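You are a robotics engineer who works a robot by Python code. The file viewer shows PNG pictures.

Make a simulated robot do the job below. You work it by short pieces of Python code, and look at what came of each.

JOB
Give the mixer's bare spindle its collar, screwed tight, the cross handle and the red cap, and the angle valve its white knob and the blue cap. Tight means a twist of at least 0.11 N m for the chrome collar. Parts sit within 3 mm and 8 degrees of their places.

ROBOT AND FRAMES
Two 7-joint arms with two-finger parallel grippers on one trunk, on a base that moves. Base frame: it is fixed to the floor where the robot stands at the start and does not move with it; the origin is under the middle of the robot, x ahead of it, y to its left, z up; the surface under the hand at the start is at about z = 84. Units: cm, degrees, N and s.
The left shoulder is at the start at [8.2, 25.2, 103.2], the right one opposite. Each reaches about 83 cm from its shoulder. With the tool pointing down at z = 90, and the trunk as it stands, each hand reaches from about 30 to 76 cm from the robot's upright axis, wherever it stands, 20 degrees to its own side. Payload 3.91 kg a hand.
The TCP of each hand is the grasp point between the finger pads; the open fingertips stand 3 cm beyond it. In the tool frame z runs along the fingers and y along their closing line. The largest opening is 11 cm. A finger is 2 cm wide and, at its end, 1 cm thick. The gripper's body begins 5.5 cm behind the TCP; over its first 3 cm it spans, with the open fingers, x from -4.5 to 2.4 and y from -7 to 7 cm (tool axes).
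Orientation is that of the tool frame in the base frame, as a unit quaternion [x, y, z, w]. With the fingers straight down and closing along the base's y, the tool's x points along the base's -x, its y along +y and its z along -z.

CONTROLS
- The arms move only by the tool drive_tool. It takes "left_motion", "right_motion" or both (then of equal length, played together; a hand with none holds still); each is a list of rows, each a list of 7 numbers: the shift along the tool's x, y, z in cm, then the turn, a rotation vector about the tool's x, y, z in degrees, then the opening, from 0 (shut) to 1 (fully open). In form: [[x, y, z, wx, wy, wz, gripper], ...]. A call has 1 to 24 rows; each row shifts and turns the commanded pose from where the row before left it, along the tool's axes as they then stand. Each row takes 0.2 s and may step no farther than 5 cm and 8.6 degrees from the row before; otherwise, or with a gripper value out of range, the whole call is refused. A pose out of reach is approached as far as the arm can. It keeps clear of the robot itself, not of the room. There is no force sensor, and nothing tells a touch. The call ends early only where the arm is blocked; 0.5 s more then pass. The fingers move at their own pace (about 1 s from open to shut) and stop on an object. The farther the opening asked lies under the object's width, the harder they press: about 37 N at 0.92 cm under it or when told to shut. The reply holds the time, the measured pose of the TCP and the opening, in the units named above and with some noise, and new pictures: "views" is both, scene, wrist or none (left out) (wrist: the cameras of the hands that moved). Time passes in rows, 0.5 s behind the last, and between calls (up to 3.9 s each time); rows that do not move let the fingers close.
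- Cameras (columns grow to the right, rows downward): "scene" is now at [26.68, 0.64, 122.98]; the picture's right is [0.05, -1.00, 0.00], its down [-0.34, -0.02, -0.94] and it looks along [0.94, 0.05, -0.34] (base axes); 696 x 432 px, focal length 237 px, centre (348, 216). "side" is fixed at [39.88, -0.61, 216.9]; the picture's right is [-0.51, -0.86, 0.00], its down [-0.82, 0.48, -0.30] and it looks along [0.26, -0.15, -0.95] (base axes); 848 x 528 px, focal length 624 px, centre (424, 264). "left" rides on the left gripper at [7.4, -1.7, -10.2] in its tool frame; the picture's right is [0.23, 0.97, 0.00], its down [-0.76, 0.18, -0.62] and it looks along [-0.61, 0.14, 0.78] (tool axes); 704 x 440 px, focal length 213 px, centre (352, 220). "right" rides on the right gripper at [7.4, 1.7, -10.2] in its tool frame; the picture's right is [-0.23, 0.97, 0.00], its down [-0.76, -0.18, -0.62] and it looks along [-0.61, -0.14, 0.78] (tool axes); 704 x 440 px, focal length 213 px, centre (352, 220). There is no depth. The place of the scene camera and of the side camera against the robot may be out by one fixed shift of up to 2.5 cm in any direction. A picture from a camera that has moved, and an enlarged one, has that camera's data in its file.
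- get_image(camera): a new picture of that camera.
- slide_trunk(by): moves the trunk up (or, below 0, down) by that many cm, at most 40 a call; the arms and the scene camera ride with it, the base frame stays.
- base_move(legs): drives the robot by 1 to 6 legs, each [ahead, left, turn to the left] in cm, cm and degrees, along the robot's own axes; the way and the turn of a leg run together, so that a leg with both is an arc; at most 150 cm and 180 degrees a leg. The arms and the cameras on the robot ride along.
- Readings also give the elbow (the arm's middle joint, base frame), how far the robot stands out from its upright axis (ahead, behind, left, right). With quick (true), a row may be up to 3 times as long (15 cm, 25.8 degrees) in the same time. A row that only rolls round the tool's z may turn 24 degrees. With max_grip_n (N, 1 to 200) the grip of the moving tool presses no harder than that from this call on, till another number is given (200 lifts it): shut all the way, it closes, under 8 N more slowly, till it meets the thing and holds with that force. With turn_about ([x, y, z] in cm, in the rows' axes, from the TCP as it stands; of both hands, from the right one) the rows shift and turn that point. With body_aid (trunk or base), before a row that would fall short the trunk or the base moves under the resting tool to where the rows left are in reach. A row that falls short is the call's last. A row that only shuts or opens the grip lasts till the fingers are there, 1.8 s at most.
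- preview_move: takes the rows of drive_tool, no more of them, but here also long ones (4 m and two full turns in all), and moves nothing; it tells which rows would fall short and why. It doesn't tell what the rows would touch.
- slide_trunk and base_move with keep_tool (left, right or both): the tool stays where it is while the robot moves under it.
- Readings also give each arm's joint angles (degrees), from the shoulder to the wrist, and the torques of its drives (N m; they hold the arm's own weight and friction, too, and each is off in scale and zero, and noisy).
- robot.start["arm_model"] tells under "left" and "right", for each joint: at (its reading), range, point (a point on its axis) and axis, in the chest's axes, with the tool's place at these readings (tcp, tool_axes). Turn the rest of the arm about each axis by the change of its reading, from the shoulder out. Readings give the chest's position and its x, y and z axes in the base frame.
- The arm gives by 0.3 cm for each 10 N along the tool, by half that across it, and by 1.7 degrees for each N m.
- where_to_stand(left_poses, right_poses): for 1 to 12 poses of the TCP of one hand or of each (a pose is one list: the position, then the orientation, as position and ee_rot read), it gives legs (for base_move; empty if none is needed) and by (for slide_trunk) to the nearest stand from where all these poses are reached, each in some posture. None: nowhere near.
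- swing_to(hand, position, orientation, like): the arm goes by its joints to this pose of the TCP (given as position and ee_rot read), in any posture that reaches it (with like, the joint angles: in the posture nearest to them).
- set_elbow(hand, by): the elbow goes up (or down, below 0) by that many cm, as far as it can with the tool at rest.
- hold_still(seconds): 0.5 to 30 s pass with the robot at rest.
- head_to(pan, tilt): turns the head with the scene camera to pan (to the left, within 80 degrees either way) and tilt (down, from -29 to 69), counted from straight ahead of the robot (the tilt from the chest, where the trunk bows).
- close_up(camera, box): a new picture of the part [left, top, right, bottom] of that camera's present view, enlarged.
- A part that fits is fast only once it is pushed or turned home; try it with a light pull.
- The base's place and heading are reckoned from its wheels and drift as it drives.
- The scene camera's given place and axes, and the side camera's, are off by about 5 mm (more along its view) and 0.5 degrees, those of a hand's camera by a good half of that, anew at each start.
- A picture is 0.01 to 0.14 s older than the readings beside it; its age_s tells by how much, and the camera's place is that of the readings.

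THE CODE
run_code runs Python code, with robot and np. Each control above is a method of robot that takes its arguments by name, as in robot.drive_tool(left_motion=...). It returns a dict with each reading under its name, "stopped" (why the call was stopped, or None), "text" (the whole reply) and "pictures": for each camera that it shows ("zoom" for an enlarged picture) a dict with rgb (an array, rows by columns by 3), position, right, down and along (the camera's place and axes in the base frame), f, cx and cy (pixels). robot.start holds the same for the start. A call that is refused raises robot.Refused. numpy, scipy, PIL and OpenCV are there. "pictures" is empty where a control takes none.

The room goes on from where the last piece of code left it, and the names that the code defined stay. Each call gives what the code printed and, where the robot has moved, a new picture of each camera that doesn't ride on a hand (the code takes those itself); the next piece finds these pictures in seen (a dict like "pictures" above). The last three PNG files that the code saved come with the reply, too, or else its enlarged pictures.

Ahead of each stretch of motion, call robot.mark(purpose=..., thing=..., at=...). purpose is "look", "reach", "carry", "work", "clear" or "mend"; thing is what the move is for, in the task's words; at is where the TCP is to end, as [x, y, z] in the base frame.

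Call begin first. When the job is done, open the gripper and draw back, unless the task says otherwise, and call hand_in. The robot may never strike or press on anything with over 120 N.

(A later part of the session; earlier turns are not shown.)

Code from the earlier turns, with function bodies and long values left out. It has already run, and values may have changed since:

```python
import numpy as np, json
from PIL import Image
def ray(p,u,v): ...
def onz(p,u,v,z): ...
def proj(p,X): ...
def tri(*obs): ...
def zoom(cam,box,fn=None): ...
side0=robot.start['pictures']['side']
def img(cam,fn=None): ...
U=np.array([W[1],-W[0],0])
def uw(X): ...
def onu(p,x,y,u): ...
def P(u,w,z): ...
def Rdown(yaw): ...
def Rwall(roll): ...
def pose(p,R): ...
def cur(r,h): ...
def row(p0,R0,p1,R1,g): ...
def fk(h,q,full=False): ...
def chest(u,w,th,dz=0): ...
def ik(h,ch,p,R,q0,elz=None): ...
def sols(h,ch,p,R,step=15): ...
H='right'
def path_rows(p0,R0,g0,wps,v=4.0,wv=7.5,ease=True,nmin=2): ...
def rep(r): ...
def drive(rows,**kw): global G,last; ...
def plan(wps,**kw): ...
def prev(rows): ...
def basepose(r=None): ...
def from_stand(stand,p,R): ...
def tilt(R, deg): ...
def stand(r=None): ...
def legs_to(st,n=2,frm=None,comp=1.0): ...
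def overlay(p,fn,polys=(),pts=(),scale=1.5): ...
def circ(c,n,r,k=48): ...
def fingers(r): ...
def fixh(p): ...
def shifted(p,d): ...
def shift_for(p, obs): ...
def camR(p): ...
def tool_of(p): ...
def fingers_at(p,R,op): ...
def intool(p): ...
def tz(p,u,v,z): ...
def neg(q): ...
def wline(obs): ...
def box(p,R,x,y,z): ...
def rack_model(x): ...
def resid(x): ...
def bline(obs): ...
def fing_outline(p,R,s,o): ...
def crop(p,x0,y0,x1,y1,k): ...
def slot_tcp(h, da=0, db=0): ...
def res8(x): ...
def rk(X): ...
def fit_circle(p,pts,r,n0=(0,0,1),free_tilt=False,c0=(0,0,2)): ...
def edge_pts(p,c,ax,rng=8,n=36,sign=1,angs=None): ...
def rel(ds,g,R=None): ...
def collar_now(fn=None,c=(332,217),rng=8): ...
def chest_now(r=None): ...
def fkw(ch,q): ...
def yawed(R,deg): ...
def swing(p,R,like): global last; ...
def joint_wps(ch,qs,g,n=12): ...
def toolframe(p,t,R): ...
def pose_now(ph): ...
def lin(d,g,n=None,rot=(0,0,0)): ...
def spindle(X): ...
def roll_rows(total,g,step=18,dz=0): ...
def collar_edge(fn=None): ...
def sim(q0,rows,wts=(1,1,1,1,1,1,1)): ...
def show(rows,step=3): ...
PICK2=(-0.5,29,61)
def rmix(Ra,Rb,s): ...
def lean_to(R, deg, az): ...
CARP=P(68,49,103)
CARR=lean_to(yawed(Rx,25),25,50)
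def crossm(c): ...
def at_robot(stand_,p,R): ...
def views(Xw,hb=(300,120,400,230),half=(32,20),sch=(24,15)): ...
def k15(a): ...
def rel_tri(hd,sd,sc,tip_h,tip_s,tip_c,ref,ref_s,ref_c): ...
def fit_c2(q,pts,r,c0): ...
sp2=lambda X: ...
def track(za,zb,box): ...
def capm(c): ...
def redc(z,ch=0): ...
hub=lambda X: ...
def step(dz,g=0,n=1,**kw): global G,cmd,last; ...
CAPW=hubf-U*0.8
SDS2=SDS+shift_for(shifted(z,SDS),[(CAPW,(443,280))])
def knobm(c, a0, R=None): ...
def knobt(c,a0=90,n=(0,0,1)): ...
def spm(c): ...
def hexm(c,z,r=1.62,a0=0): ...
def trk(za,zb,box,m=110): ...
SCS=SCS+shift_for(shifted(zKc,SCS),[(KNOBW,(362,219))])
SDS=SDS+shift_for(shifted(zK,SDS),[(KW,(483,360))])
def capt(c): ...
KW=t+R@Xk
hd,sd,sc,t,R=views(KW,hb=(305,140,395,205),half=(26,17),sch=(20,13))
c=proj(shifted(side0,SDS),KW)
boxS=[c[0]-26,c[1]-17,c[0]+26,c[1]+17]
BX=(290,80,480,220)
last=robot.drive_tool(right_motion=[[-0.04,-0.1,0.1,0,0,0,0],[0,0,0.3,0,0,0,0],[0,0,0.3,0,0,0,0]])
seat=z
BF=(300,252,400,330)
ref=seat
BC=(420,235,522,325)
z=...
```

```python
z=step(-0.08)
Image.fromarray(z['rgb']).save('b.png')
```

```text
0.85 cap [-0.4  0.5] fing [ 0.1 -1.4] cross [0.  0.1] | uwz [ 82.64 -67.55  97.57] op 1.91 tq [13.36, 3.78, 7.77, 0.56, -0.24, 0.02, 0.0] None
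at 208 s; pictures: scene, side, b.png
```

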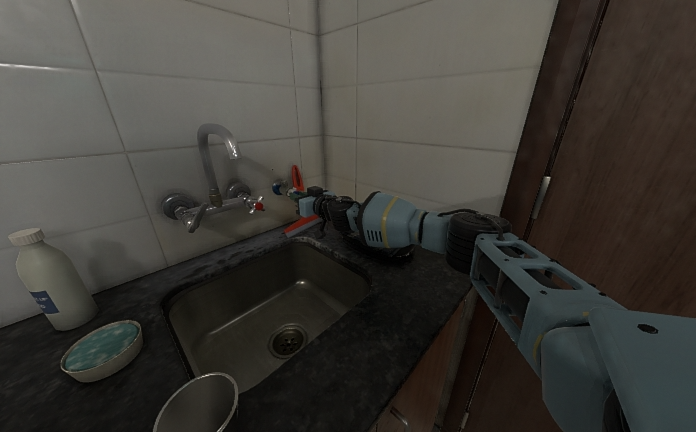

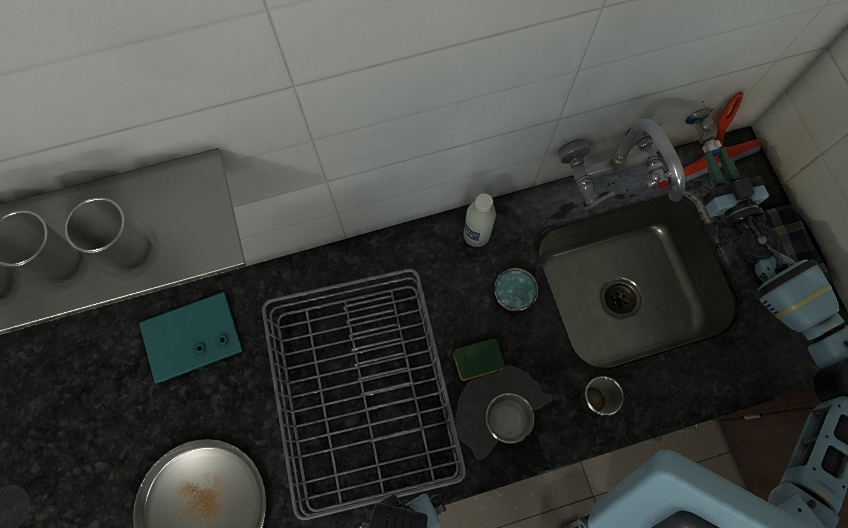

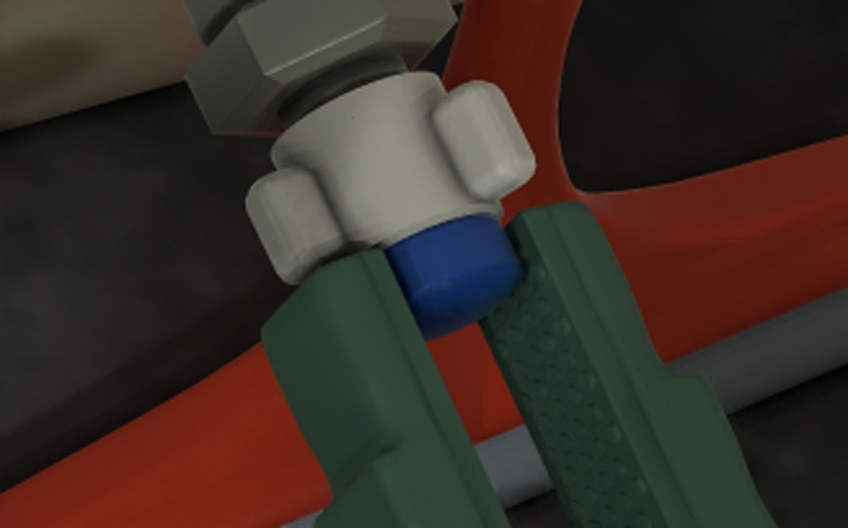

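```python
pt,Rt=cur(last,H); pe=P(66,-65,101.0); pc,Rc=from_stand(PICK2,CARP,CARR)
robot.mark(purpose='clear',thing='blue cap',at=[float(x) for x in pe])
last=robot.drive_tool(right_motion=[[0,0,0.12,0,0,0,0],[0,0,0,0,0,0,0.32]]); G=0.32; rep(last)
z=zoom('side',boxS); print('cap',trk(ref,z,(420,235,500,310)),'finger',trk(ref,z,(535,205,620,330)))
pt,Rt=cur(last,H)
rows=path_rows(pt,Rt,0.32,[(pt-U*4,Rt,0.4),(pe,rmix(Rt,Rc,0.45),1.0)])
show(rows)
drive(rows)
zB=zoom('side',boxS,'b.png'); print('cap',trk(ref,zB,(420,235,500,310)))
sc0=img('scene'); c=proj(shifted(sc0,SCS),KW); c2=proj(shifted(sc0,SCS),CAPW); m=(c+c2)/2
zf=zoom('scene',[m[0]-40,m[1]-25,m[0]+32,m[1]+20],'a.png')
c=proj(shifted(side0,SDS2),CAPW+U*3); zR=zoom('side',[c[0]-40,c[1]-25,c[0]+40,c[1]+25],'c.png')
```

```text
t 208.5 stop None | uwz [ 82.63 -67.54  97.62] open 3.49 | q [108.  69. -77.  69. -21. -13. 107.] elbow [ 32.8 -71.3  99.8] | tq [13.24, 4.03, 8.46, 0.18, -0.28, -0.18, 0.02] | base [-7.1, -22.03, -1.0]
   ["right joints allow a turn about the tool's z of: [310.0, -330.0]"]
cap [-7.   2.2] finger [ 54.8 -15.5]
    2 [115.  82. -86.  90.   1. -22.  92.] tcp [ 75.8 -67.2  97.7] elbow [ 27.3 -75.1 102. ] wrist [ 57. -67.  99.]
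    5 [125.  90. -84. 107.  45. -44.  62.] tcp [ 68.1 -65.8  99.7] elbow [ 22.6 -77.  103.4] wrist [ 51. -65. 107.]
    7 [128.  91. -82. 109.  54. -55.  59.] tcp [ 65.9 -64.9 100.9] elbow [ 22.4 -77.1 103.6] wrist [ 49. -64. 110.]
    min elbow z 100.0
t 210.5 stop None | uwz [ 65.84 -64.88 100.83] open 10.97 | q [125.  91. -78. 110.  53. -55.  60.] elbow [ 22.4 -77.1 103.7] | tq [7.34, -0.41, 8.3, -0.22, -0.56, 0.73, -0.03] | base [-7.09, -22.04, -1.0]
   ["right joints allow a turn about the tool's z of: [110.0, -230.0]"]
cap [-17.9   9.1]
at 211 s; pictures: scene, side, b.png, a.png, c.png
```

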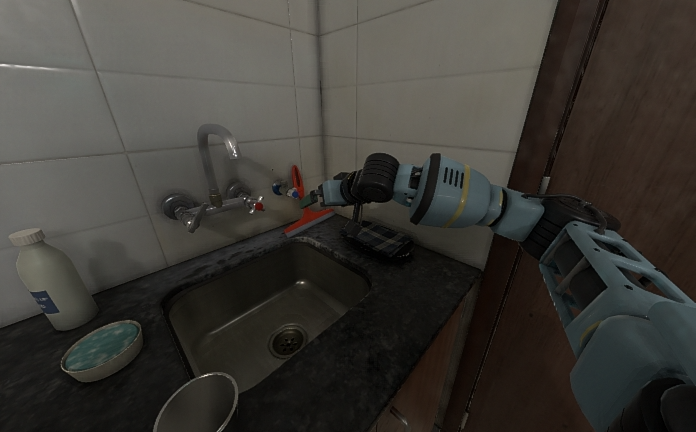

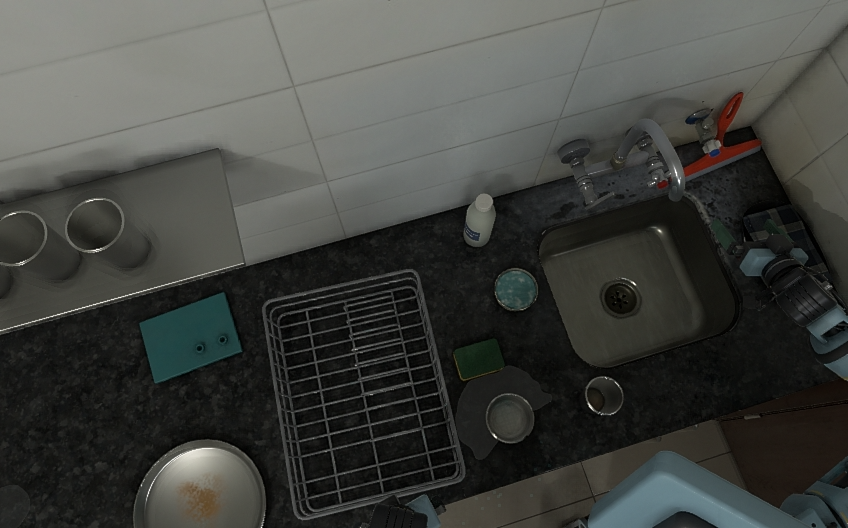

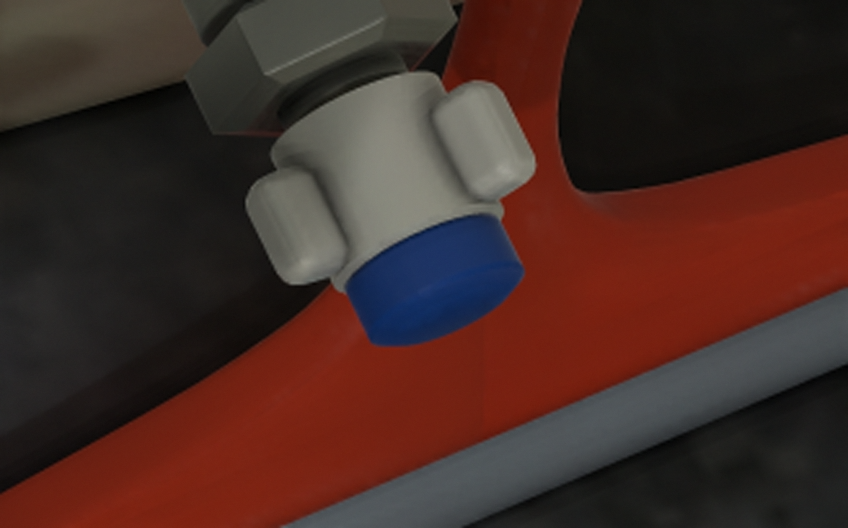

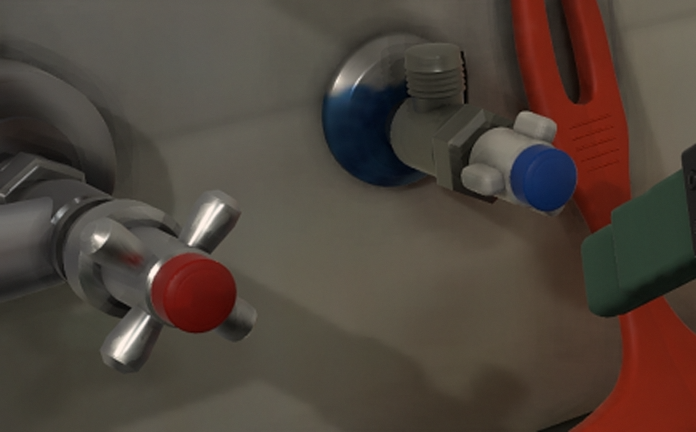

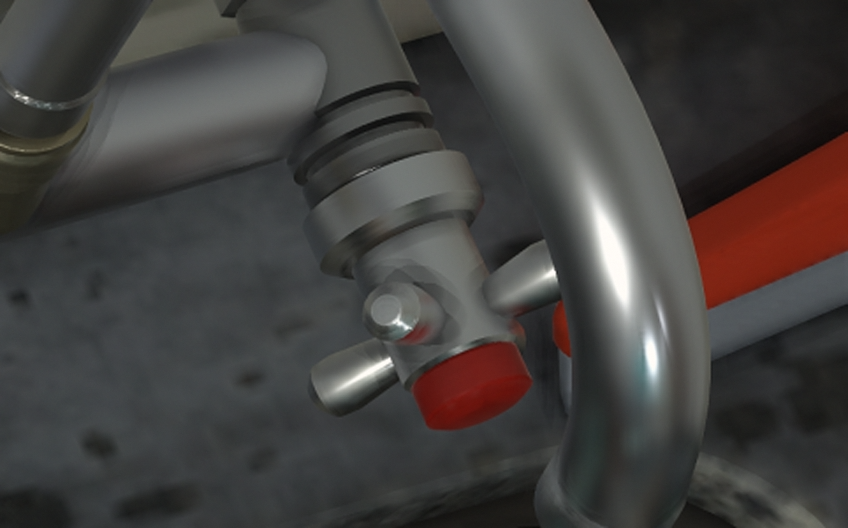

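```python
s_now=img('side'); s_0=robot.start['pictures']['side']
Image.fromarray(np.vstack([s_0['rgb'],s_now['rgb']])).save('a.png')
for n,b in dict(squeegee=(715,92,748,135),bottle=(463,192,498,250),soap=(493,266,540,313),sponge=(452,338,506,380),bowl=(484,392,536,445),cup=(583,375,626,418),rack=(262,268,425,330),mat=(138,292,232,335),lever=(580,180,615,208),spout=(622,118,686,160),plate=(135,440,266,520)).items():
    print(n,trk(s_0,s_now,b,12))
```

```text
squeegee [-0.2 -0.4]
bottle [-0.1  0.2]
soap [-0.2 -0.1]
sponge [-0.2 -0.1]
bowl [-12.   -0.2]
cup [-9.7 -5.3]
rack [-0. -0.]
mat [-0.   0.1]
lever [-0.1 -0. ]
spout [-0.3 -0.3]
plate [ 0.  -0.1]
at 211 s; pictures: a.png
```

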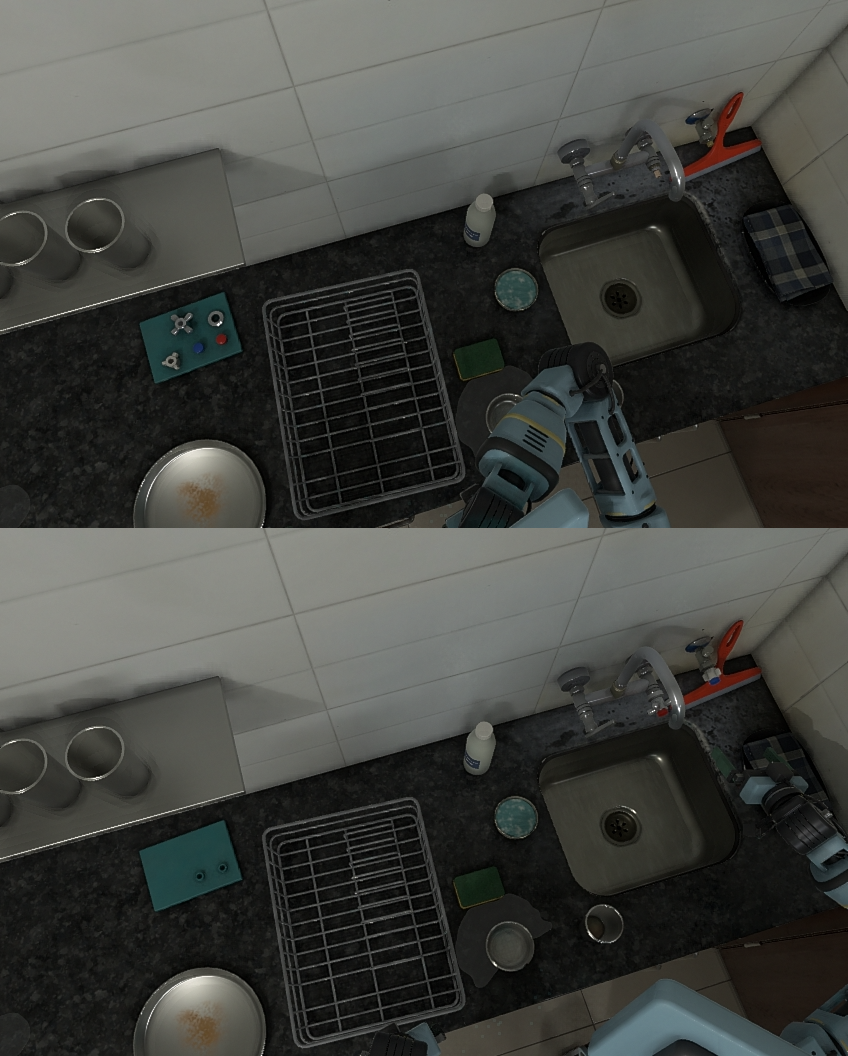

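Request:
hand_in()

```text
Handed in.
```

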